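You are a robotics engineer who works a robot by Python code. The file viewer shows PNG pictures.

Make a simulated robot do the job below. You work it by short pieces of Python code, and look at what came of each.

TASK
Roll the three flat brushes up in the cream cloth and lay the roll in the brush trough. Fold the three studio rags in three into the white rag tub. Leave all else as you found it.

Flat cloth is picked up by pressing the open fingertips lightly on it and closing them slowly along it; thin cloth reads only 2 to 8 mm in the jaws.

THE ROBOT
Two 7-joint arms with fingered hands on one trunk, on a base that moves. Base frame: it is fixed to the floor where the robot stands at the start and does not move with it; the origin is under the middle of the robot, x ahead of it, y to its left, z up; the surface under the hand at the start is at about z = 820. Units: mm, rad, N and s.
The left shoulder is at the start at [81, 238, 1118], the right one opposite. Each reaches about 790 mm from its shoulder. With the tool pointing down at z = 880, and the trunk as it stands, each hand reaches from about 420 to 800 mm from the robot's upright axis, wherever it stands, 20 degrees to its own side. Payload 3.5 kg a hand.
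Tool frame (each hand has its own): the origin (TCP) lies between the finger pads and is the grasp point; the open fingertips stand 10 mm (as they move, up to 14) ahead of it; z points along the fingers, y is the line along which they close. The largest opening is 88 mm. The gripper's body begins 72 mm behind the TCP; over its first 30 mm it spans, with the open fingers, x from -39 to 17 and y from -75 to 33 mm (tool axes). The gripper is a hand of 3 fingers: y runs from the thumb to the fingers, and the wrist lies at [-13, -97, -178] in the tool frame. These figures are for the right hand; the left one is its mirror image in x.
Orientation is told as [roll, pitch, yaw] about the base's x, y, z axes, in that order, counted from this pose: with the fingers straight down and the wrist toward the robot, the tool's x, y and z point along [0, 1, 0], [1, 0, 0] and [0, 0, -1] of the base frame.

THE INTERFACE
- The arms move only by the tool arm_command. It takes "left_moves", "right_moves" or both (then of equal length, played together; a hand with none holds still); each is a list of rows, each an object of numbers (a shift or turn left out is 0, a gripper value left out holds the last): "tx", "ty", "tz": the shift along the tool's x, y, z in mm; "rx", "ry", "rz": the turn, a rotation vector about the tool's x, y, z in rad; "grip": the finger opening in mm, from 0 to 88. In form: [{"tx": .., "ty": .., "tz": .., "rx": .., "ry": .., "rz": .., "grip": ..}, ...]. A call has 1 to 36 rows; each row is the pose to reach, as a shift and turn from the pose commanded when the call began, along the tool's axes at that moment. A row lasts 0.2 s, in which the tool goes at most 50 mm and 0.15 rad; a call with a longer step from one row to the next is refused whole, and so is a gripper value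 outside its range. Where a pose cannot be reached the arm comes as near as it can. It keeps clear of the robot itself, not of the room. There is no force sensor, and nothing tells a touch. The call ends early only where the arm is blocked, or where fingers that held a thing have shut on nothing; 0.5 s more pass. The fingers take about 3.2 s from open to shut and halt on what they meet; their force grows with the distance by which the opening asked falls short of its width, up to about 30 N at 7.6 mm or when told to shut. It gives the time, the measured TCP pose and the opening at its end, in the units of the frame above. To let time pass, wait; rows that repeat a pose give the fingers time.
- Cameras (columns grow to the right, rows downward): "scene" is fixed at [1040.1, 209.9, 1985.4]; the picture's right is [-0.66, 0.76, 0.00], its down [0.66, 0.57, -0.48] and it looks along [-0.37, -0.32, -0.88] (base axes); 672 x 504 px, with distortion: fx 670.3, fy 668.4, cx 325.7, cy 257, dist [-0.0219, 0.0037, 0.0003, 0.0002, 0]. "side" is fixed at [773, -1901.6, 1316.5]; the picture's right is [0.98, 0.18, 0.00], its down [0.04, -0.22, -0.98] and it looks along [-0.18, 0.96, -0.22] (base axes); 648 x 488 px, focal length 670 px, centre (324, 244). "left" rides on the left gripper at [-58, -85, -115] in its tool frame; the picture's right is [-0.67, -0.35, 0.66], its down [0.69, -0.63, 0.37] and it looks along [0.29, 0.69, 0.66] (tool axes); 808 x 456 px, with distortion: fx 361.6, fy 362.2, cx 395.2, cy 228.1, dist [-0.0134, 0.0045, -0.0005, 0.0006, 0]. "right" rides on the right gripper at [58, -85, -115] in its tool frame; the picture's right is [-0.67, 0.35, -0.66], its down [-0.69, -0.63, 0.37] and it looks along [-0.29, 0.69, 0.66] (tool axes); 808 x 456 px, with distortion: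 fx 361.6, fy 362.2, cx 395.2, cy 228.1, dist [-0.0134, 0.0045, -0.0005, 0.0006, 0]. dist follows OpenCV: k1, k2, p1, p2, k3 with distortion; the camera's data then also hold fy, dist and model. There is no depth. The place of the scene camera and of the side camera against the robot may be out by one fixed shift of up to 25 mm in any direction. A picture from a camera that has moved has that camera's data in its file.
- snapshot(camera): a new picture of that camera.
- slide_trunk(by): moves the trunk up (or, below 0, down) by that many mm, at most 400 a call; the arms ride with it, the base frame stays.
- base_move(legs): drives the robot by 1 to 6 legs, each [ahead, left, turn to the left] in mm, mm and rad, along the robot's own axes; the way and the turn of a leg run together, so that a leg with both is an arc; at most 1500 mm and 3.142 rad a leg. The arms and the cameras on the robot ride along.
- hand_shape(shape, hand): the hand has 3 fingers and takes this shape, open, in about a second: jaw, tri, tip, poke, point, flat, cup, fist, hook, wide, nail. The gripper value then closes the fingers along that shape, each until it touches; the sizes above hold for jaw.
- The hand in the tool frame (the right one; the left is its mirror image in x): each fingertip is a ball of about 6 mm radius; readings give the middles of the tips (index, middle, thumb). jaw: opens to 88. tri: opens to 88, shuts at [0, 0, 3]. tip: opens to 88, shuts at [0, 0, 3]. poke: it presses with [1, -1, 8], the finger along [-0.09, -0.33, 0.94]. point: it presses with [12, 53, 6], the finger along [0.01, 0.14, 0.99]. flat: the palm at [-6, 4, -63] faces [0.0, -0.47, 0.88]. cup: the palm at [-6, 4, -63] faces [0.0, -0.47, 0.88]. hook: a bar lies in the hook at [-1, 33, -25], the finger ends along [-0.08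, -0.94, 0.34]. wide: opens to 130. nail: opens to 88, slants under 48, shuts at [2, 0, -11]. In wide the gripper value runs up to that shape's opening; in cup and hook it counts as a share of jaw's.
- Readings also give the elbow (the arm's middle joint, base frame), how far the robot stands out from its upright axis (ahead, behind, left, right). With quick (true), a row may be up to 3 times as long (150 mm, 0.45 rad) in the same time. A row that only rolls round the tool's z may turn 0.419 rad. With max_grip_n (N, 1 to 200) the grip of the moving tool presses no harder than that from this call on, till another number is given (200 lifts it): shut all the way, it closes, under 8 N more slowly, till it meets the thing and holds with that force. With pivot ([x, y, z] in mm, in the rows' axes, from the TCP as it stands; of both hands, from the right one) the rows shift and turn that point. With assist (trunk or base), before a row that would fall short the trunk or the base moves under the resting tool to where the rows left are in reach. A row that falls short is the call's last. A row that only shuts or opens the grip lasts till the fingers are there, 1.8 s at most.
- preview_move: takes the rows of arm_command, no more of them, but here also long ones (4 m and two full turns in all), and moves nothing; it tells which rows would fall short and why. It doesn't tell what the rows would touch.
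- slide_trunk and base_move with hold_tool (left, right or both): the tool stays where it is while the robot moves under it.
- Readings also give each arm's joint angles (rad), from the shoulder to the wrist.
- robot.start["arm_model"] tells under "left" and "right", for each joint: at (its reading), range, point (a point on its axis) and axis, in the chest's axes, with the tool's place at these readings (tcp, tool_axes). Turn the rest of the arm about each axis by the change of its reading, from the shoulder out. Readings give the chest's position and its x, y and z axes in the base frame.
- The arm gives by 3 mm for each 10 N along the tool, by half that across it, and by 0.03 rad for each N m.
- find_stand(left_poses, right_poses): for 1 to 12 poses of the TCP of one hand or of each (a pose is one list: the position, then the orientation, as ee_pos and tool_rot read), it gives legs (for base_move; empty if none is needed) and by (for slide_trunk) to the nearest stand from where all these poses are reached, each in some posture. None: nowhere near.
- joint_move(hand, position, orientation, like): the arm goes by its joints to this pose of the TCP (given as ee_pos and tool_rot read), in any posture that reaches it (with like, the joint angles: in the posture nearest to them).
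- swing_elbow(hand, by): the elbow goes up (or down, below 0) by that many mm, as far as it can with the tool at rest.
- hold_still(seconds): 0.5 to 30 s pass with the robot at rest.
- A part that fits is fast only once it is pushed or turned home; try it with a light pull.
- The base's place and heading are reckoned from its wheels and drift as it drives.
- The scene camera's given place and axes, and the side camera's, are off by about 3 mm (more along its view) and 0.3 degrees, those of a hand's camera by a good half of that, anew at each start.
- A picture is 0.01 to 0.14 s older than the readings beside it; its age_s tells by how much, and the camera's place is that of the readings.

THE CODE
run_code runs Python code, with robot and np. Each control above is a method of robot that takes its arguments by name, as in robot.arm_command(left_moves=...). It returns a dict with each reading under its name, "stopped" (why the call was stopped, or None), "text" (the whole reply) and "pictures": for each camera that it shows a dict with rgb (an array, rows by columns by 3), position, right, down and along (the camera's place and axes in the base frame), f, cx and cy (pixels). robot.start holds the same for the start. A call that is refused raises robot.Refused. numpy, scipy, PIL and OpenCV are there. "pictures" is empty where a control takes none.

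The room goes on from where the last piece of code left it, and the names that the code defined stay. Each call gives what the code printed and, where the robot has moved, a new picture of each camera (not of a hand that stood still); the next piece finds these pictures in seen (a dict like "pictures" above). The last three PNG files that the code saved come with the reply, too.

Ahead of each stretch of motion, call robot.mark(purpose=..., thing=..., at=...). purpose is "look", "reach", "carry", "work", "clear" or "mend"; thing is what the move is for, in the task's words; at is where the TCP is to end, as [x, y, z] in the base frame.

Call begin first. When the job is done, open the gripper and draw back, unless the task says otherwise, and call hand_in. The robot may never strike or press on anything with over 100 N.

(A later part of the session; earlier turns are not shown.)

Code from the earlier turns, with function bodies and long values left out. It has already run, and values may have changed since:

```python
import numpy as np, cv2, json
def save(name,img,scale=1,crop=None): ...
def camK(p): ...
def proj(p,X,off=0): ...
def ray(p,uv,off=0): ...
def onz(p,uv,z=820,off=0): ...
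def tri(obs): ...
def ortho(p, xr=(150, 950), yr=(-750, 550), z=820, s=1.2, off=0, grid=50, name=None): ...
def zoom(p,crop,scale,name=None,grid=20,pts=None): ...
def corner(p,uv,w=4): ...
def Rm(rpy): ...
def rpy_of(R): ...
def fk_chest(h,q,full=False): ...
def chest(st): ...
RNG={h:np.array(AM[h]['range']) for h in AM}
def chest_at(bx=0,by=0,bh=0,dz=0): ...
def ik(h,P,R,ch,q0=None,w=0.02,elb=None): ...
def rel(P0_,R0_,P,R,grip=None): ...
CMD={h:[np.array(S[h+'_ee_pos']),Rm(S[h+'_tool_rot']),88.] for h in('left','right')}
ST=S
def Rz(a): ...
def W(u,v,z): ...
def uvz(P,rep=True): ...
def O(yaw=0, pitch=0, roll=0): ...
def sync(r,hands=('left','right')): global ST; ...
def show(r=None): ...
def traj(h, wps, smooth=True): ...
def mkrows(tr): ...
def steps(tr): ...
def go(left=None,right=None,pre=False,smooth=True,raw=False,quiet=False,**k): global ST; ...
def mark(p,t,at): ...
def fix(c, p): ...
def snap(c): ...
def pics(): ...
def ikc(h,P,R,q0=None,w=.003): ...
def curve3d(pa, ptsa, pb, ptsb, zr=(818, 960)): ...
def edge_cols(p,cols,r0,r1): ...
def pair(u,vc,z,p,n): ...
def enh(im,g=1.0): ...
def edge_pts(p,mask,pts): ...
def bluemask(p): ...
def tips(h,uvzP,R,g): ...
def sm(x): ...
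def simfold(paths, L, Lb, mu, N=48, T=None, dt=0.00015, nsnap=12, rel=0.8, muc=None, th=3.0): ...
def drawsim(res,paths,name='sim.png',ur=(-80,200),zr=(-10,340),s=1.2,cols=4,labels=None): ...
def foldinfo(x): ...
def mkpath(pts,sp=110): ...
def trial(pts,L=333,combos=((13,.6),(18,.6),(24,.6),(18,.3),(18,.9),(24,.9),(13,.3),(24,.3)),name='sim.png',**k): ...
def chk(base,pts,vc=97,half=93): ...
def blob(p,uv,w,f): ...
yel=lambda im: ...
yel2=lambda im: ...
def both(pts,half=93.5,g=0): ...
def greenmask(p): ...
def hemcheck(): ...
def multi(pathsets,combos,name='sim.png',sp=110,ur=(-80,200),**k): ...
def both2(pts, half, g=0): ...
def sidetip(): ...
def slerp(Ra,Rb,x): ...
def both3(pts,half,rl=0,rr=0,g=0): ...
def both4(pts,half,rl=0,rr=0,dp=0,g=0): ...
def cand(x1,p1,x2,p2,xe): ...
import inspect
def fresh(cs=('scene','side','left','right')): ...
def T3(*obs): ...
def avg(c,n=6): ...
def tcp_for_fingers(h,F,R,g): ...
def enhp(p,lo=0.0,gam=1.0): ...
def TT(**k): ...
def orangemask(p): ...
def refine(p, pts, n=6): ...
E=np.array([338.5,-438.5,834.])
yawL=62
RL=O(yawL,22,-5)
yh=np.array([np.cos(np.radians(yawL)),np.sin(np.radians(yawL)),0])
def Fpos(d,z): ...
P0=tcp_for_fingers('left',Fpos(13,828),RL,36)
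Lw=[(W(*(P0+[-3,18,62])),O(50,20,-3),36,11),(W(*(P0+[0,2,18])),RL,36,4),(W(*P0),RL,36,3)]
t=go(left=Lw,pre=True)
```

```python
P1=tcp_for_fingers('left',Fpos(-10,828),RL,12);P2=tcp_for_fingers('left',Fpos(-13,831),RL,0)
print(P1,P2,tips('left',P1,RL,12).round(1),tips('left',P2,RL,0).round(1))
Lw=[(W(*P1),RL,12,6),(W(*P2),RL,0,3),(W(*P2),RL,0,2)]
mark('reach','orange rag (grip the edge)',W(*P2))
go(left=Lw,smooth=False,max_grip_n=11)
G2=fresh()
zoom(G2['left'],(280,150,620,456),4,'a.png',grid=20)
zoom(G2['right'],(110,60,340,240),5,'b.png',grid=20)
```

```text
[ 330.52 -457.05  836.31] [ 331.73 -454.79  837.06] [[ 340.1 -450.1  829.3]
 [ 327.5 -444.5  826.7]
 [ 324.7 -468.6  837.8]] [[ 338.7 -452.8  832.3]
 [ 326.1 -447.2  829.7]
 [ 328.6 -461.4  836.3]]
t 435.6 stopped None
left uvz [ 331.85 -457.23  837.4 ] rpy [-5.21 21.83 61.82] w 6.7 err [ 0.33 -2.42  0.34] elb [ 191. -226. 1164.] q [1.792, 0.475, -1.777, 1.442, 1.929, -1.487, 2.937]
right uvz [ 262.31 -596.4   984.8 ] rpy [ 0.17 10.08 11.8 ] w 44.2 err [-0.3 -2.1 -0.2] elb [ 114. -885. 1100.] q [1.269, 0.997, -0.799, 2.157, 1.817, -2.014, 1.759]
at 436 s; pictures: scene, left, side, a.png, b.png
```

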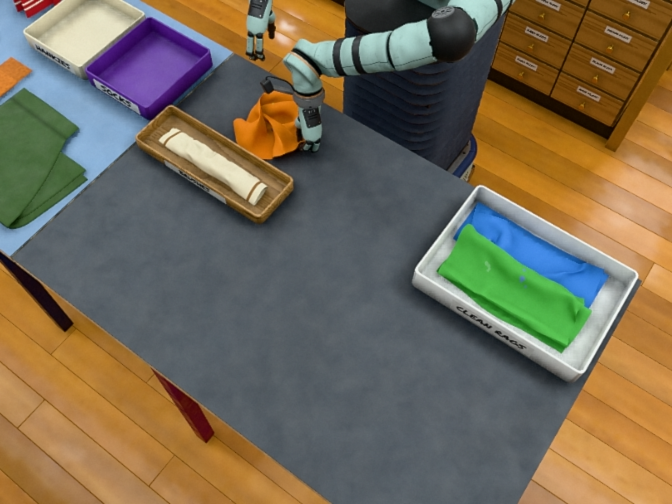

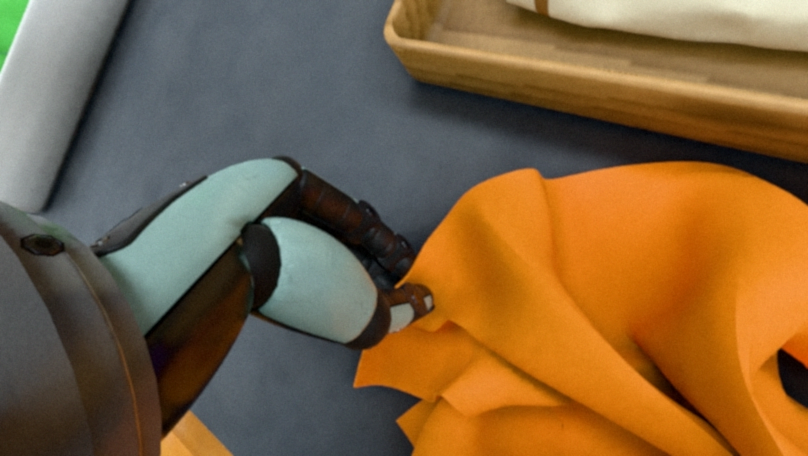

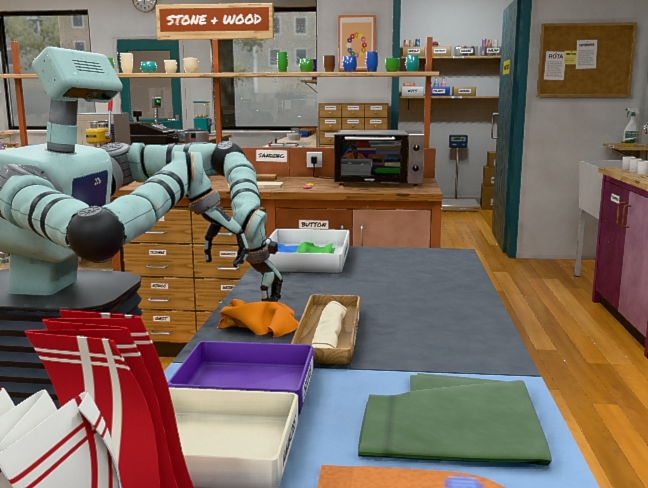

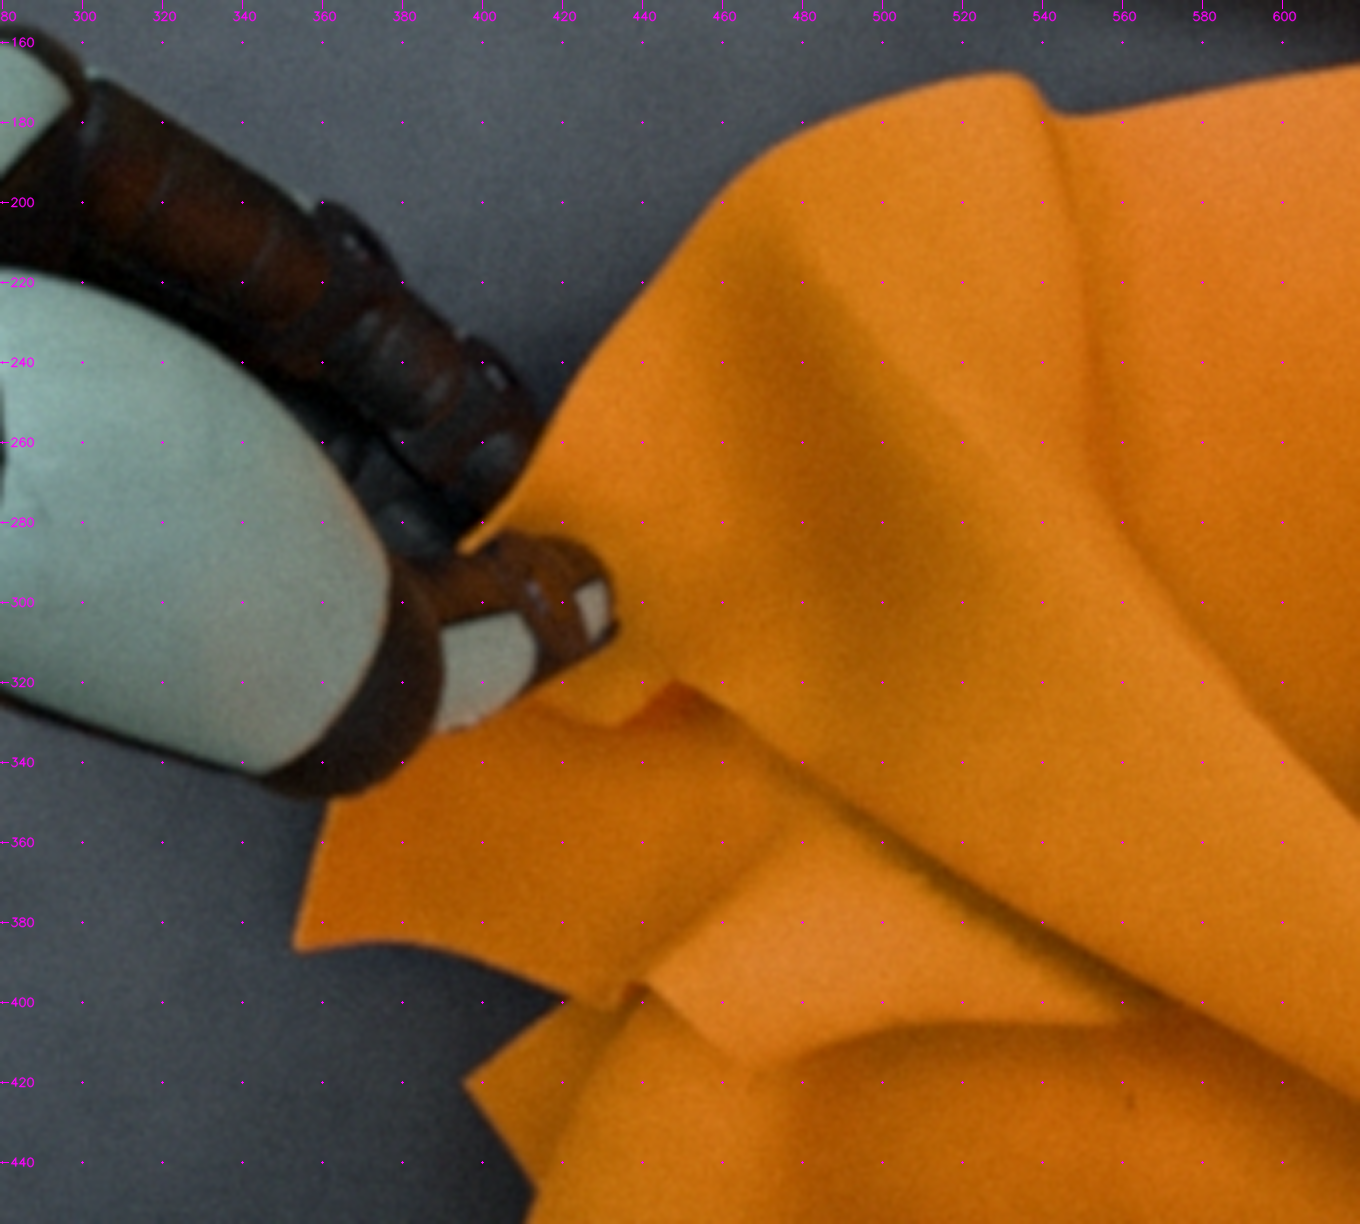

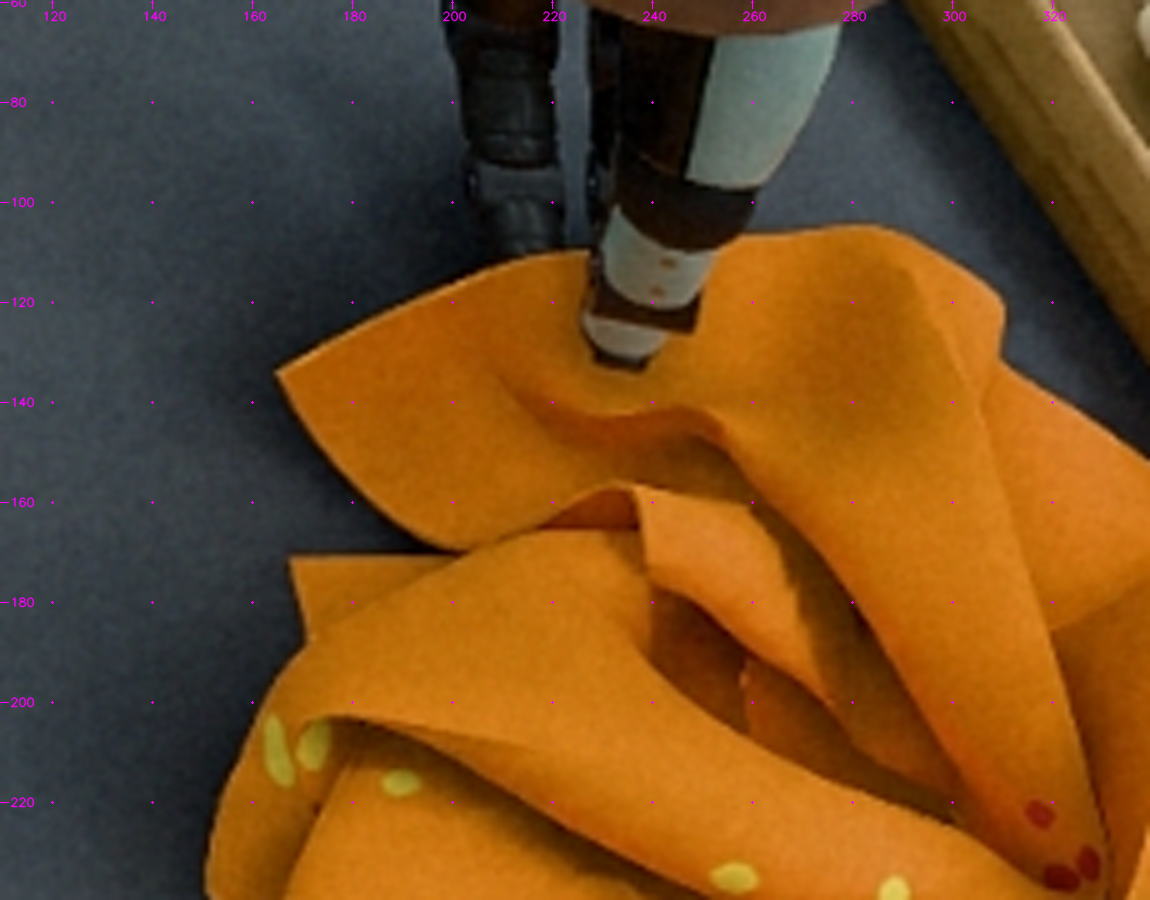

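```python
def intool(h,p,uv,y=0):
    # where the pixel ray meets tool plane y
    P=np.array(uvz(ST[h+'_ee_pos'])); R=CMD[h][1]
    out=[]
    for q in uv:
        a=onz(p,q,900)[0];b=onz(p,q,800)[0]
        A=R.T@(W(*a)-W(*P));B=R.T@(W(*b)-W(*P)); t=(y-A[1])/(B[1]-A[1]); out.append(A+t*(B-A))
    return np.round(out,1)
print(intool('left',G2['left'],[(396,285),(410,273),(420,250)]))
Lw=[(W(336,-450,872),O(52,17,0),0,3),(W(343,-428,920),O(30,10,6),0,4),(W(346,-408,958),O(10,5,12),0,4)]
t=go(left=Lw,pre=True);print(t)
if 'every row' in t:
    mark('carry','orange rag (lift the left corner to draw out the short edge)',W(346,-408,958))
    go(left=Lw)
    G3=fresh()
    zoom(G3['scene'],(225,60,345,180),9,'c.png',grid=10)
    zoom(G3['side'],(200,235,320,345),10,'b.png',grid=10)
```

```text
[[ -2.6   0.  -12.6]
 [-10.1   0.  -12. ]
 [-20.7   0.  -17.6]]
{'left': (11, 13.9, 0.109)}
every row is in reach
every row is in reach
left fingertips at the last pose, as now bent (base frame): [[388.0, -388.0, 954.0], [385.0, -374.0, 958.0], [377.0, -387.0, 958.0]]
t 438.4 stopped None
left uvz [ 345.76 -410.11  958.3 ] rpy [12.2   4.98  9.91] w 2.8 err [-0.07 -2.12  0.3 ] elb [ 177. -189. 1231.] q [1.957, 0.658, -1.677, 1.669, 1.801, -1.717, 2.101]
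right uvz [ 262.22 -596.29  984.9 ] rpy [ 0.17 10.08 11.8 ] w 44.2 err [-0.4 -2.  -0.1] elb [ 114. -885. 1100.] q [1.269, 0.997, -0.799, 2.157, 1.817, -2.014, 1.759]
at 439 s; pictures: scene, left, side, c.png, b.png
```

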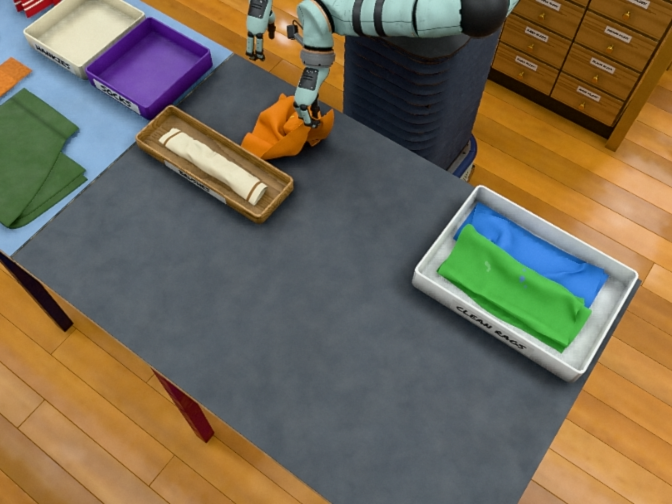

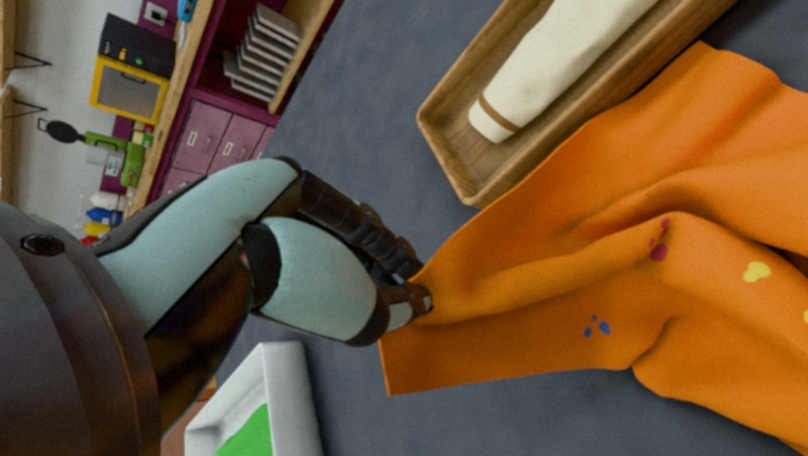

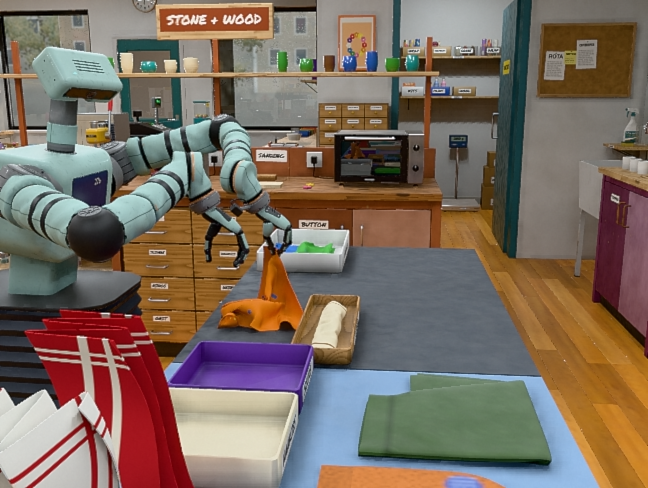

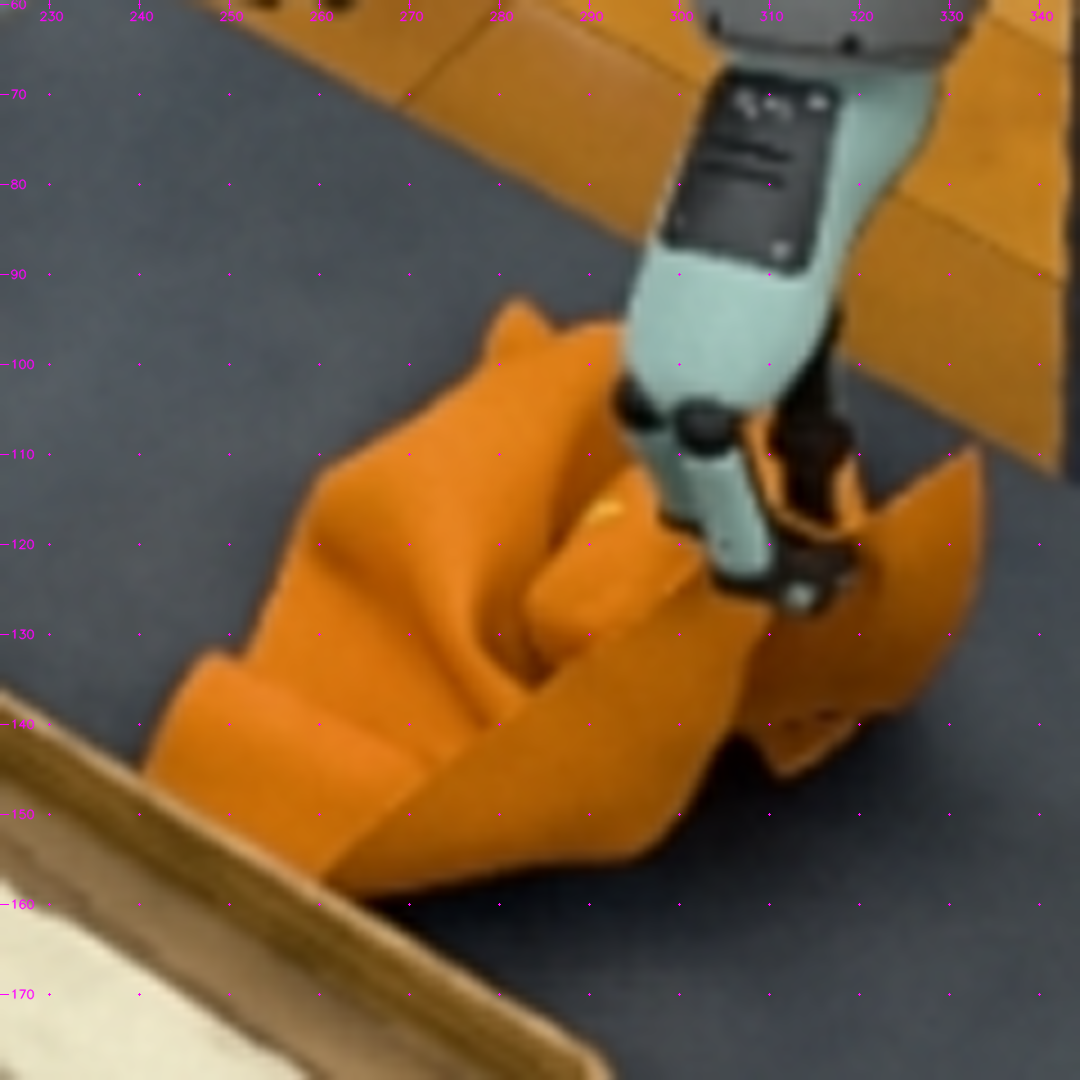

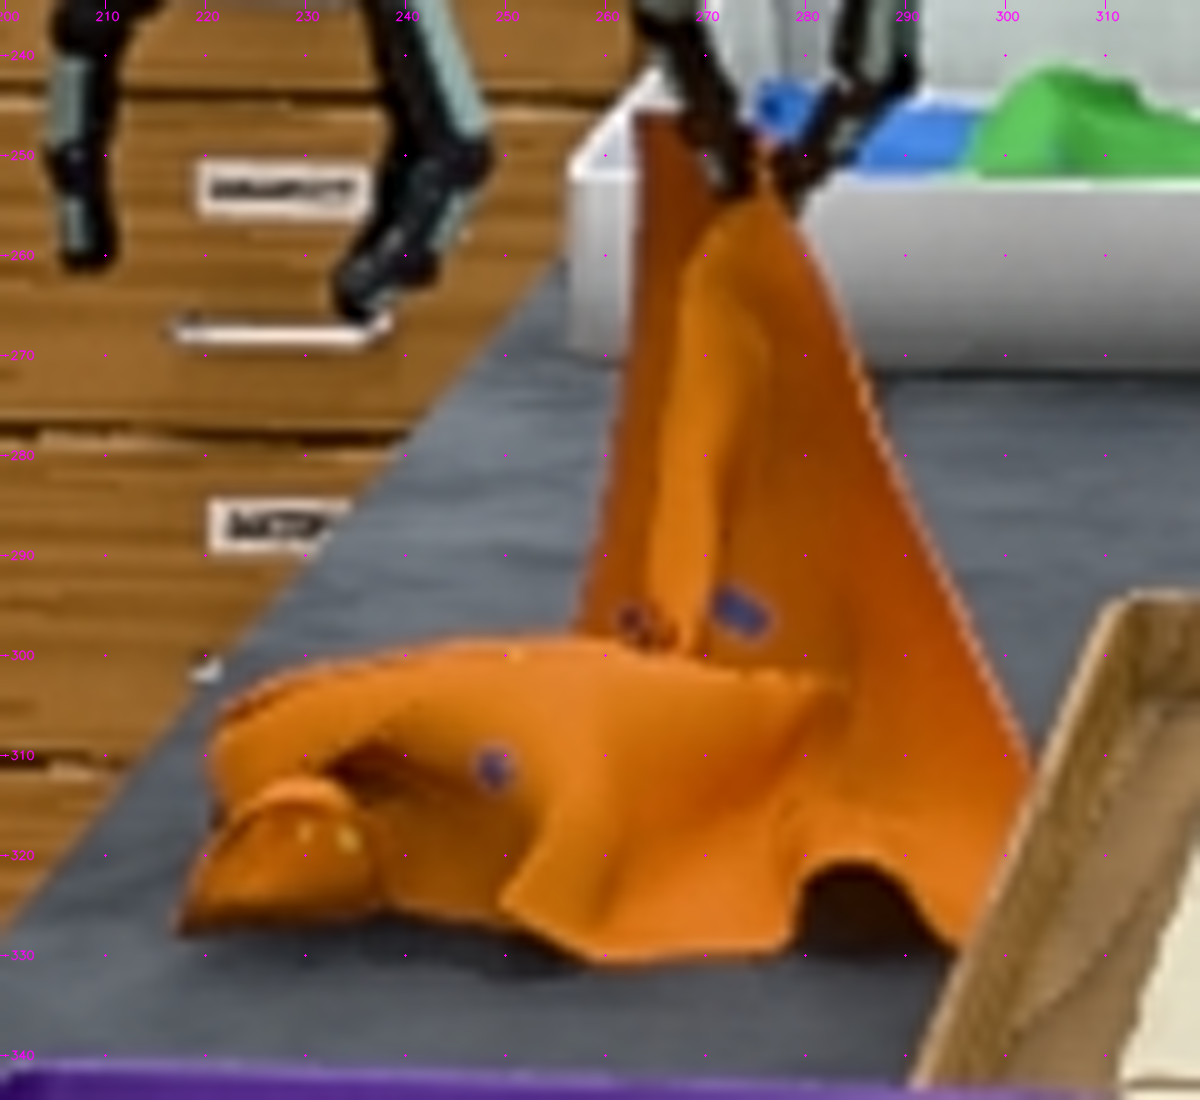

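```python
G3=fresh()
zoom(G3['right'],(60,0,460,340),3.2,'a.png',grid=20)
zoom(G3['left'],(340,200,540,410),5,'b.png',grid=20)
print(intool('left',G3['left'],[(404,283),(420,271),(440,248),(480,211)]))
```

```text
[[ -4.6   0.  -10.8]
 [-12.6   0.   -9.3]
 [-25.1   0.  -11.1]
 [-45.4   0.  -10.6]]
at 439 s; pictures: a.png, b.png
```

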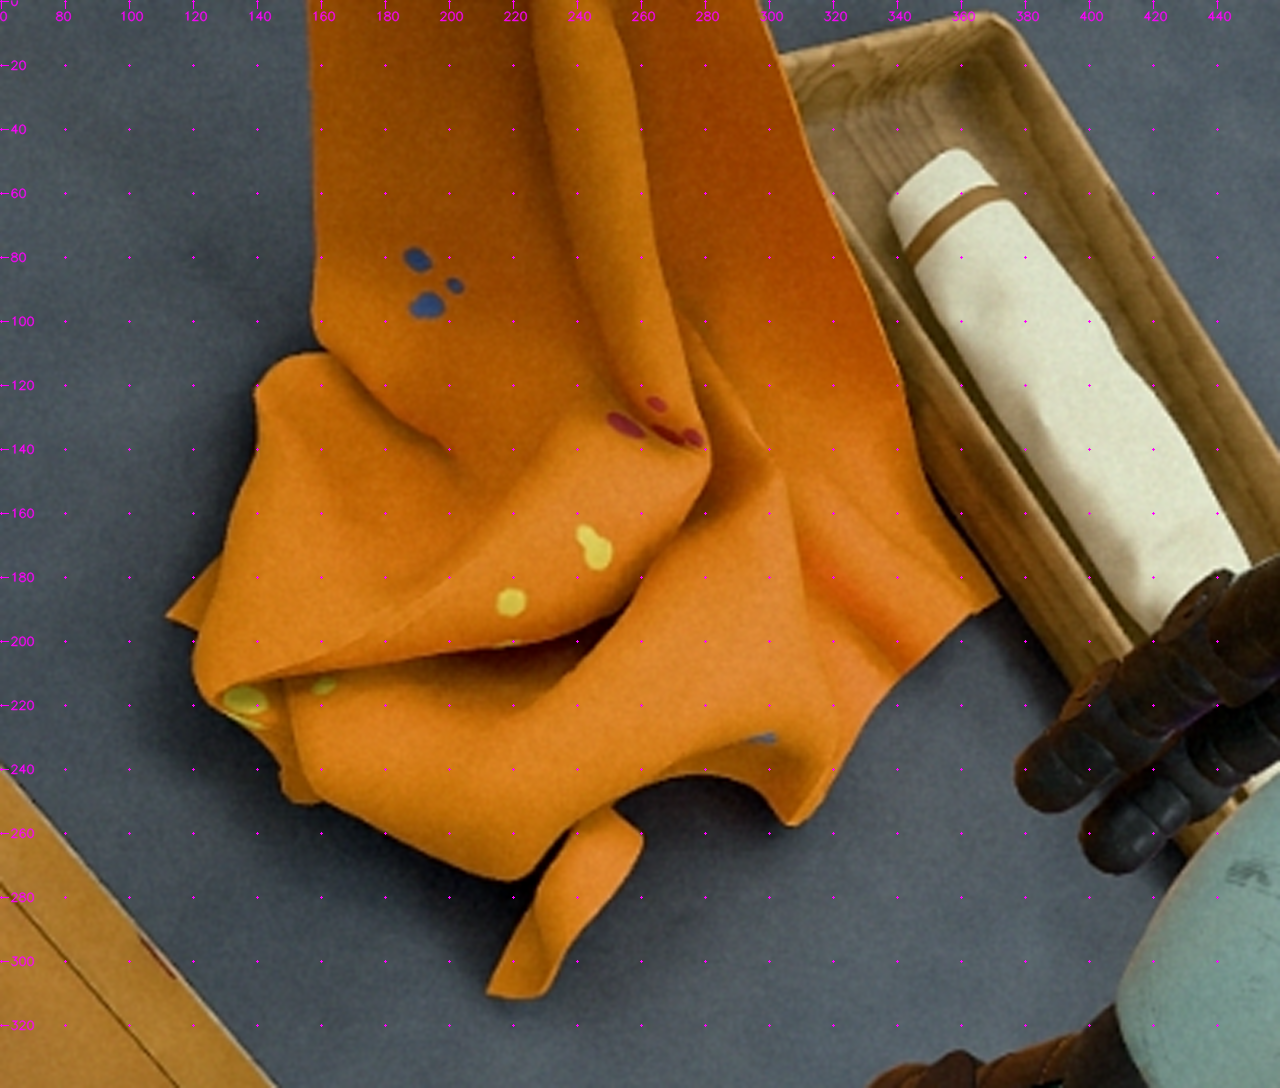

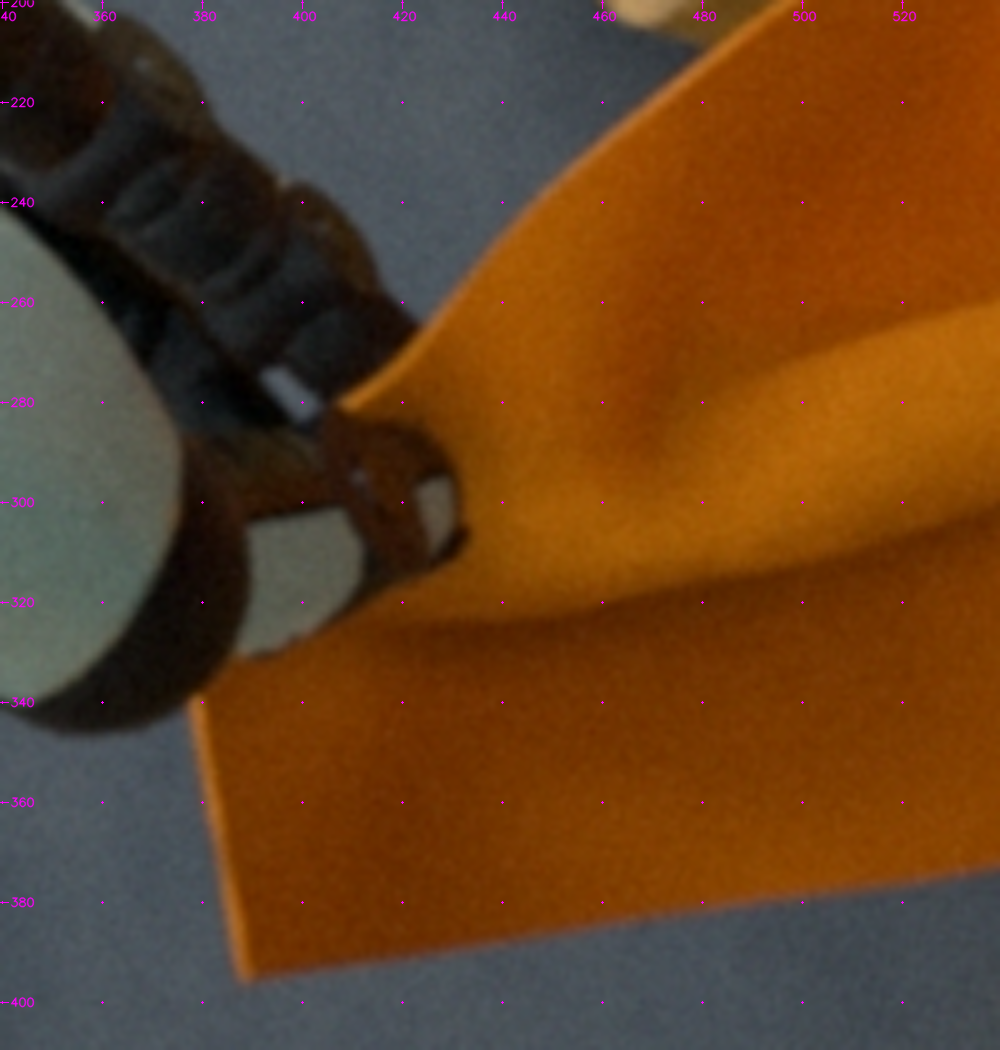

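```python
def TG(G,**k):
    o=tri([(G[{'s':'scene','d':'side','l':'left','r':'right'}[c]],uv) for c,uv in k.items()])
    return o[0].round(1),np.round(o[1],1)
print('C3',TG(G3,l=(698,40),r=(372,186.5)),'C1',TG(G3,l=(388,396),s=(333,109)), TG(G3,l=(388,396),d=(263,246)))
er=[(295,0),(307,30),(320,62),(332,95),(342,120),(347,148),(358,166),(372,186)]
el=[(420,271),(480,211),(530,172),(560,146),(590,119),(620,105),(645,88),(675,62),(698,40)]
o=curve3d(G3['right'],refine(G3['right'],er,12),G3['left'],refine(G3['left'],el,4),zr=(815,990));print(np.round(o,1))
zoom(G3['left'],(400,0,808,300),3.2,'b.png',grid=20)
```

```text
C3 (array([ 432.8, -566.3,  812. ]), array([0.3, 0.3])) C1 (array([ 313.2, -386.7,  968.4]), array([2., 2.])) (array([ 314. , -390.4,  969.9]), array([0.2, 0.2]))
[[ 372.  -434.7  932.     0.1]
 [ 374.3 -439.8  928.     0.1]
 [ 376.4 -445.1  923.5    0.3]
 [ 379.9 -449.7  917.     0.2]
 [ 383.4 -454.3  909.5    0.1]
 [ 387.9 -459.3  901.5    0.2]
 [ 392.7 -464.9  893.5    0.1]
 [ 397.5 -471.3  886.     0.1]
 [ 403.4 -477.8  877.     0.1]
 [ 409.8 -484.5  866.     0.1]
 [ 417.1 -491.9  854.     0.1]
 [ 425.6 -499.3  839.     0.1]
 [ 428.7 -508.6  828.5    0.1]
 [ 429.1 -518.7  821.     0.1]
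 [ 430.1 -529.8  816.5    0. ]
 [ 430.  -542.3  816.5    0.2]
 [ 429.9 -554.6  817.     0.1]]
at 439 s; pictures: b.png
```

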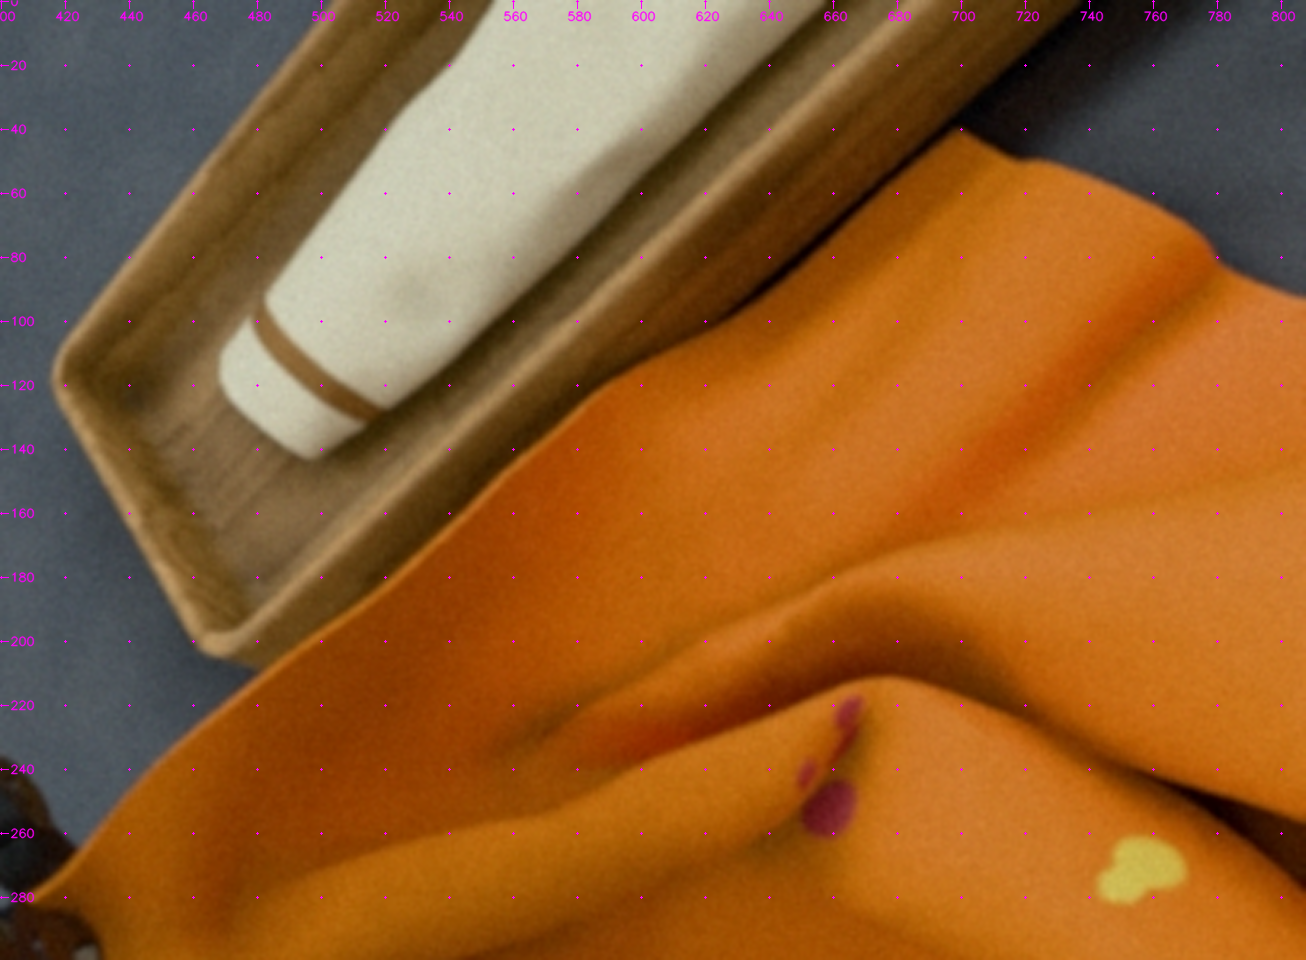

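```python
Lw=[(W(332,-345,975),O(10,5,14),0,4),(W(325,-240,990),O(10,4,16),0,7)]
Rw=[(W(300,-540,965),O(0,10,10),40,5),(W(345,-430,925),O(-12,10,24),36,6)]
t=go(left=Lw,right=Rw,pre=True);print(t)
if t.count('every row')==2 or 'short' not in t:
    mark('carry','orange rag (draw it clear of the trough)',W(325,-240,990))
    go(left=Lw,right=Rw)
    G4=fresh()
    zoom(G4['scene'],(250,70,420,220),7,'c.png',grid=10)
    zoom(G4['side'],(200,205,330,335),9,'b.png',grid=10)
```

```text
{'left': (11, 17.3, 0.009), 'right': (11, 24.4, 0.058)}
every row is in reach
every row is in reach
left fingertips at the last pose, as now bent (base frame): [[353.0, -222.0, 986.0], [350.0, -209.0, 991.0], [342.0, -221.0, 990.0]]
right fingertips at the last pose, as now bent (base frame): [[410.0, -404.0, 919.0], [407.0, -417.0, 914.0], [353.0, -402.0, 927.0]]
t 441.9 stopped None
left uvz [ 324.96 -242.04  990.6 ] rpy [15.99  4.01 10.03] w 2.8 err [ 0.13 -2.04  0.6 ] elb [ 111.  -51. 1251.] q [1.944, 1.171, -1.702, 2.014, 1.721, -1.707, 1.909]
right uvz [ 344.83 -431.2   925.6 ] rpy [ 23.89   9.91 -12.21] w 35.2 err [-0.07 -1.21  0.6 ] elb [ 156. -759. 1029.] q [1.248, 0.497, -0.902, 1.723, 1.283, -1.766, 2.187]
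at 442 s; pictures: scene, right, left, side, c.png, b.png
```

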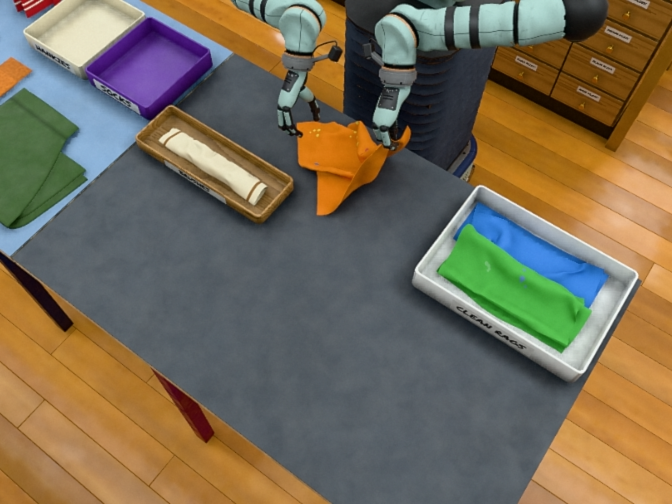

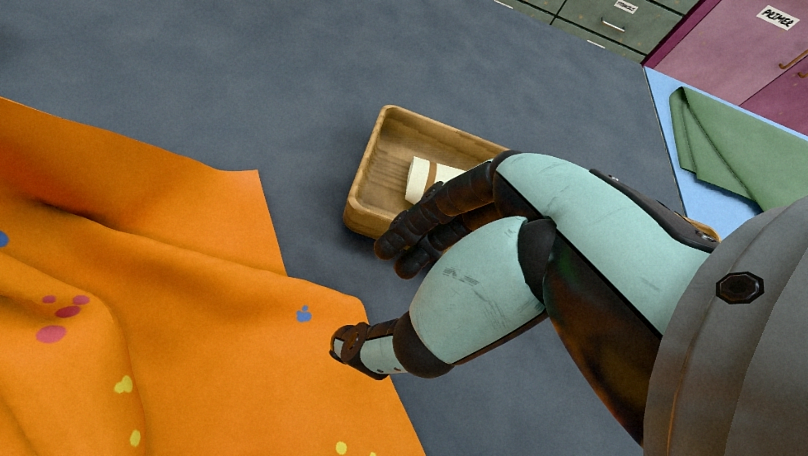

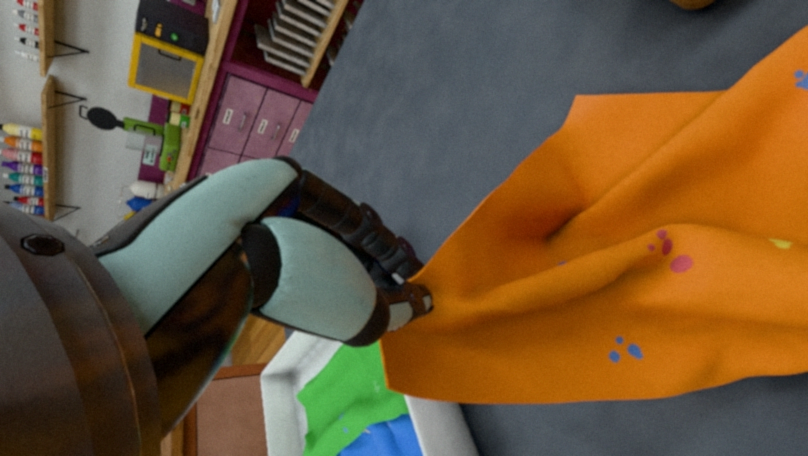

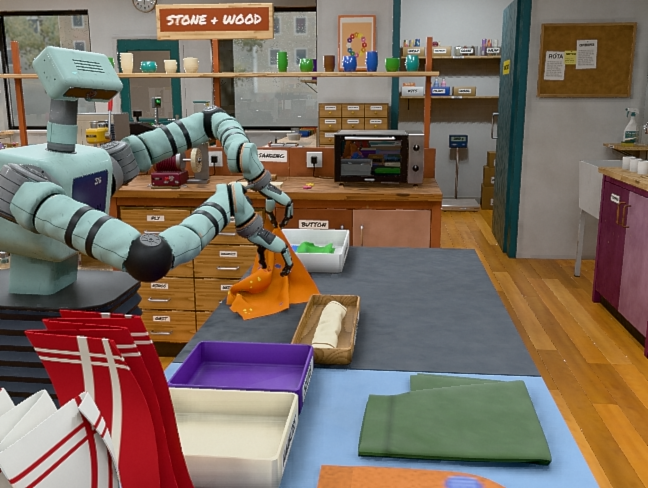

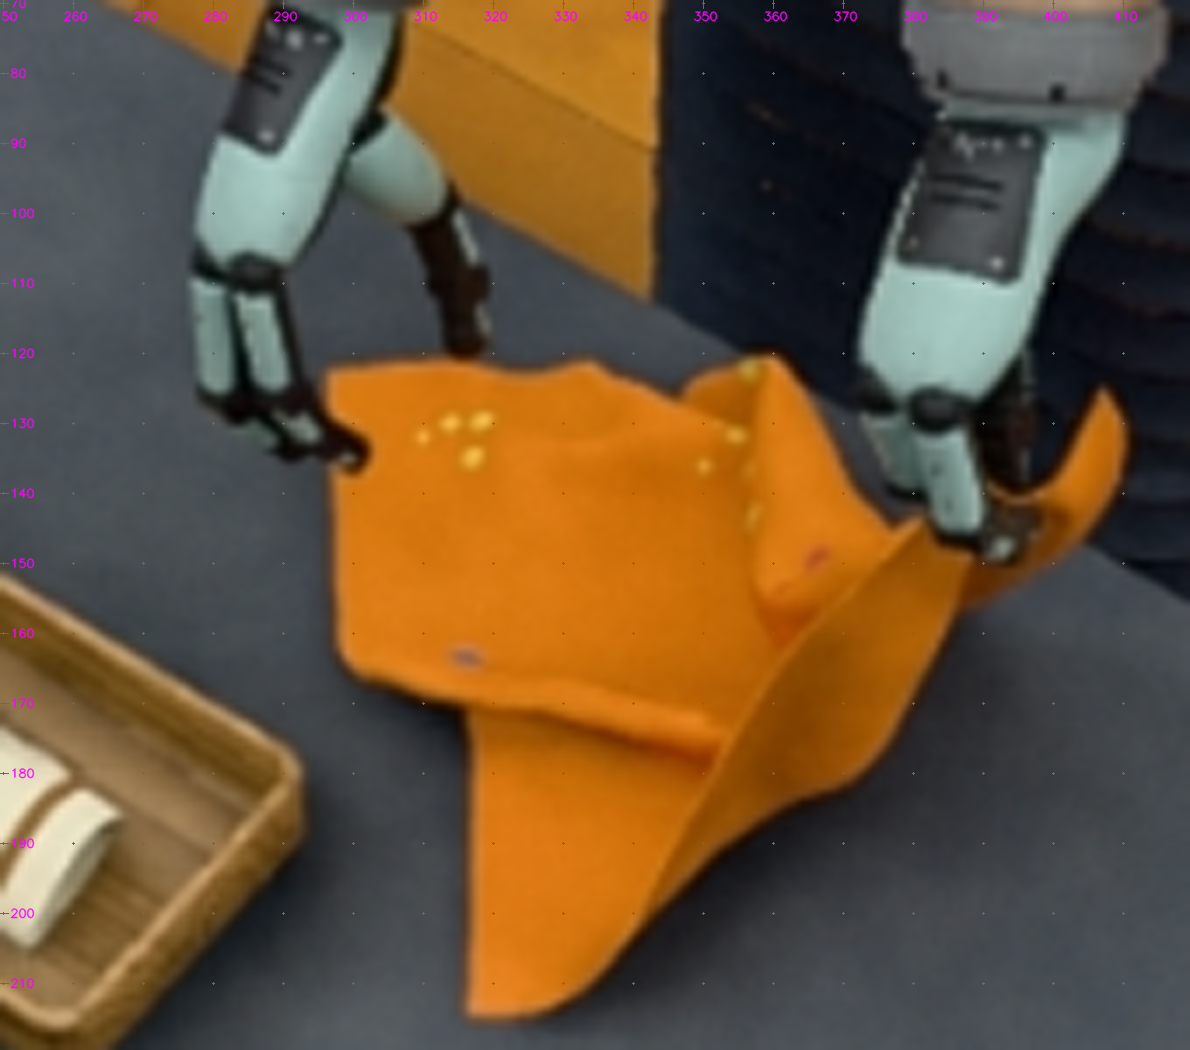

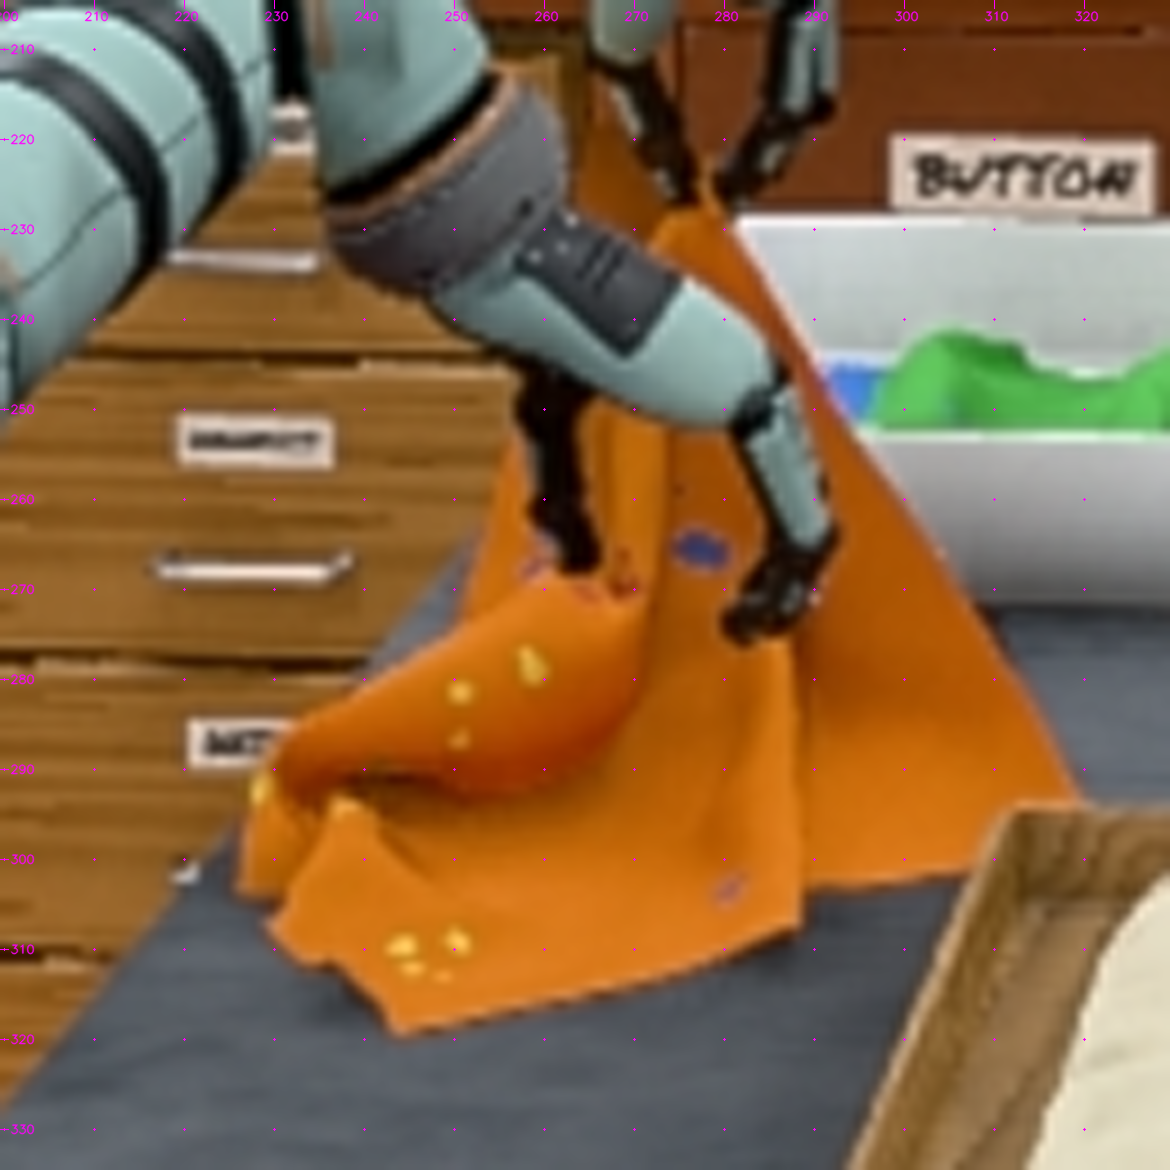

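```python
G4={c:avg(c,4) for c in ('left','right','scene','side')}
zoom(G4['right'],(0,70,320,300),4,'a.png',grid=20)
zoom(G4['left'],(400,70,720,300),4,'b.png',grid=20)
print('C3',TG(G4,l=(576,95),r=(258,170)),TG(G4,r=(258,170),s=(316,214.7)),TG(G4,l=(576,95),r=(258,170),s=(316,214.7)))
er=[(258,170),(235,171),(220,169),(200,161),(170,151),(130,138),(100,128),(50,112),(0,96)]
el=[(576,95),(568,116),(560,129),(540,147),(518,166),(490,194),(460,227),(440,248)]
es=[(316,214.7),(323,214.8),(329,213.5),(334,210),(341,201),(347,189),(355,173),(364,160),(378,145)]
o1=curve3d(G4['right'],refine(G4['right'],er,12),G4['scene'],refine(G4['scene'],es,2),zr=(815,990));
o2=curve3d(G4['right'],refine(G4['right'],er,12),G4['left'],refine(G4['left'],el,3),zr=(815,990));
s=np.r_[0,np.cumsum(np.linalg.norm(np.diff(o1[:,:3],axis=0),axis=1))]
print(np.c_[s,o1,o2].round(1))
```

```text
C3 (array([ 463.7, -323.7,  813.1]), array([0.3, 0.3])) (array([ 458.4, -324.1,  819.5]), array([2.1, 2.1])) (array([ 458.5, -324.1,  819.6]), array([0.1, 2. , 2.1]))
[[   0.   459.8 -325.7  819.5    2.   463.  -324.1  815.     0.9]
 [   9.1  455.2 -317.9  820.5    0.1  453.8 -318.7  822.5    0.1]
 [  17.9  450.3 -310.7  821.5    0.   448.6 -311.7  824.     0.1]
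 [  26.9  445.3 -303.8  824.5    0.1  441.3 -306.5  830.5    0.1]
 [  36.   441.2 -297.8  830.     0.1  446.4 -294.   822.     0. ]
 [  46.2  437.  -293.1  838.     0.1  405.  -318.2  886.5    0. ]
 [  56.3  432.2 -289.2  846.     0.   443.5 -279.8  829.     0. ]
 [  66.7  426.4 -286.1  854.     0.1  428.1 -284.7  851.5    0.1]
 [  76.5  421.4 -283.5  862.     0.1  422.7 -282.2  860.     0. ]
 [  85.2  417.1 -280.8  869.     0.1  419.7 -278.1  865.     0.1]
 [  94.4  411.9 -279.1  876.5    0.1  411.9 -279.1  876.5    0.1]
 [ 110.9  403.  -282.3  890.     0.1  431.8 -250.5  846.5    0. ]
 [ 118.7  398.9 -281.1  896.5    0.   428.4 -247.   852.     0.1]
 [ 125.5  395.1 -279.6  902.     0.1  420.  -249.6  864.5    0. ]
 [ 132.4  391.1 -278.7  907.5    0.1  408.6 -256.6  881.     0.1]
 [ 140.5  386.3 -279.1  914.     0.1  398.4 -263.1  895.5    0.1]
 [ 146.2  382.9 -278.2  918.5    0.1  390.4 -267.8  907.     0.1]
 [ 151.3  379.9 -277.1  922.5    0.1  383.2 -272.4  917.5    0. ]
 [ 156.2  377.3 -276.1  926.5    0.1  379.3 -273.2  923.5    0.1]
 [ 161.   374.7 -275.5  930.5    0.1  376.3 -273.   928.     0.1]
 [ 165.2  372.5 -274.5  934.     0.1  373.8 -272.5  932.     0. ]
 [ 169.3  370.5 -273.8  937.5    0.1  371.8 -271.7  935.5    0.1]
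 [ 173.   368.6 -272.8  940.5    0.1  371.6 -267.9  936.     0. ]]
at 442 s; pictures: a.png, b.png
```

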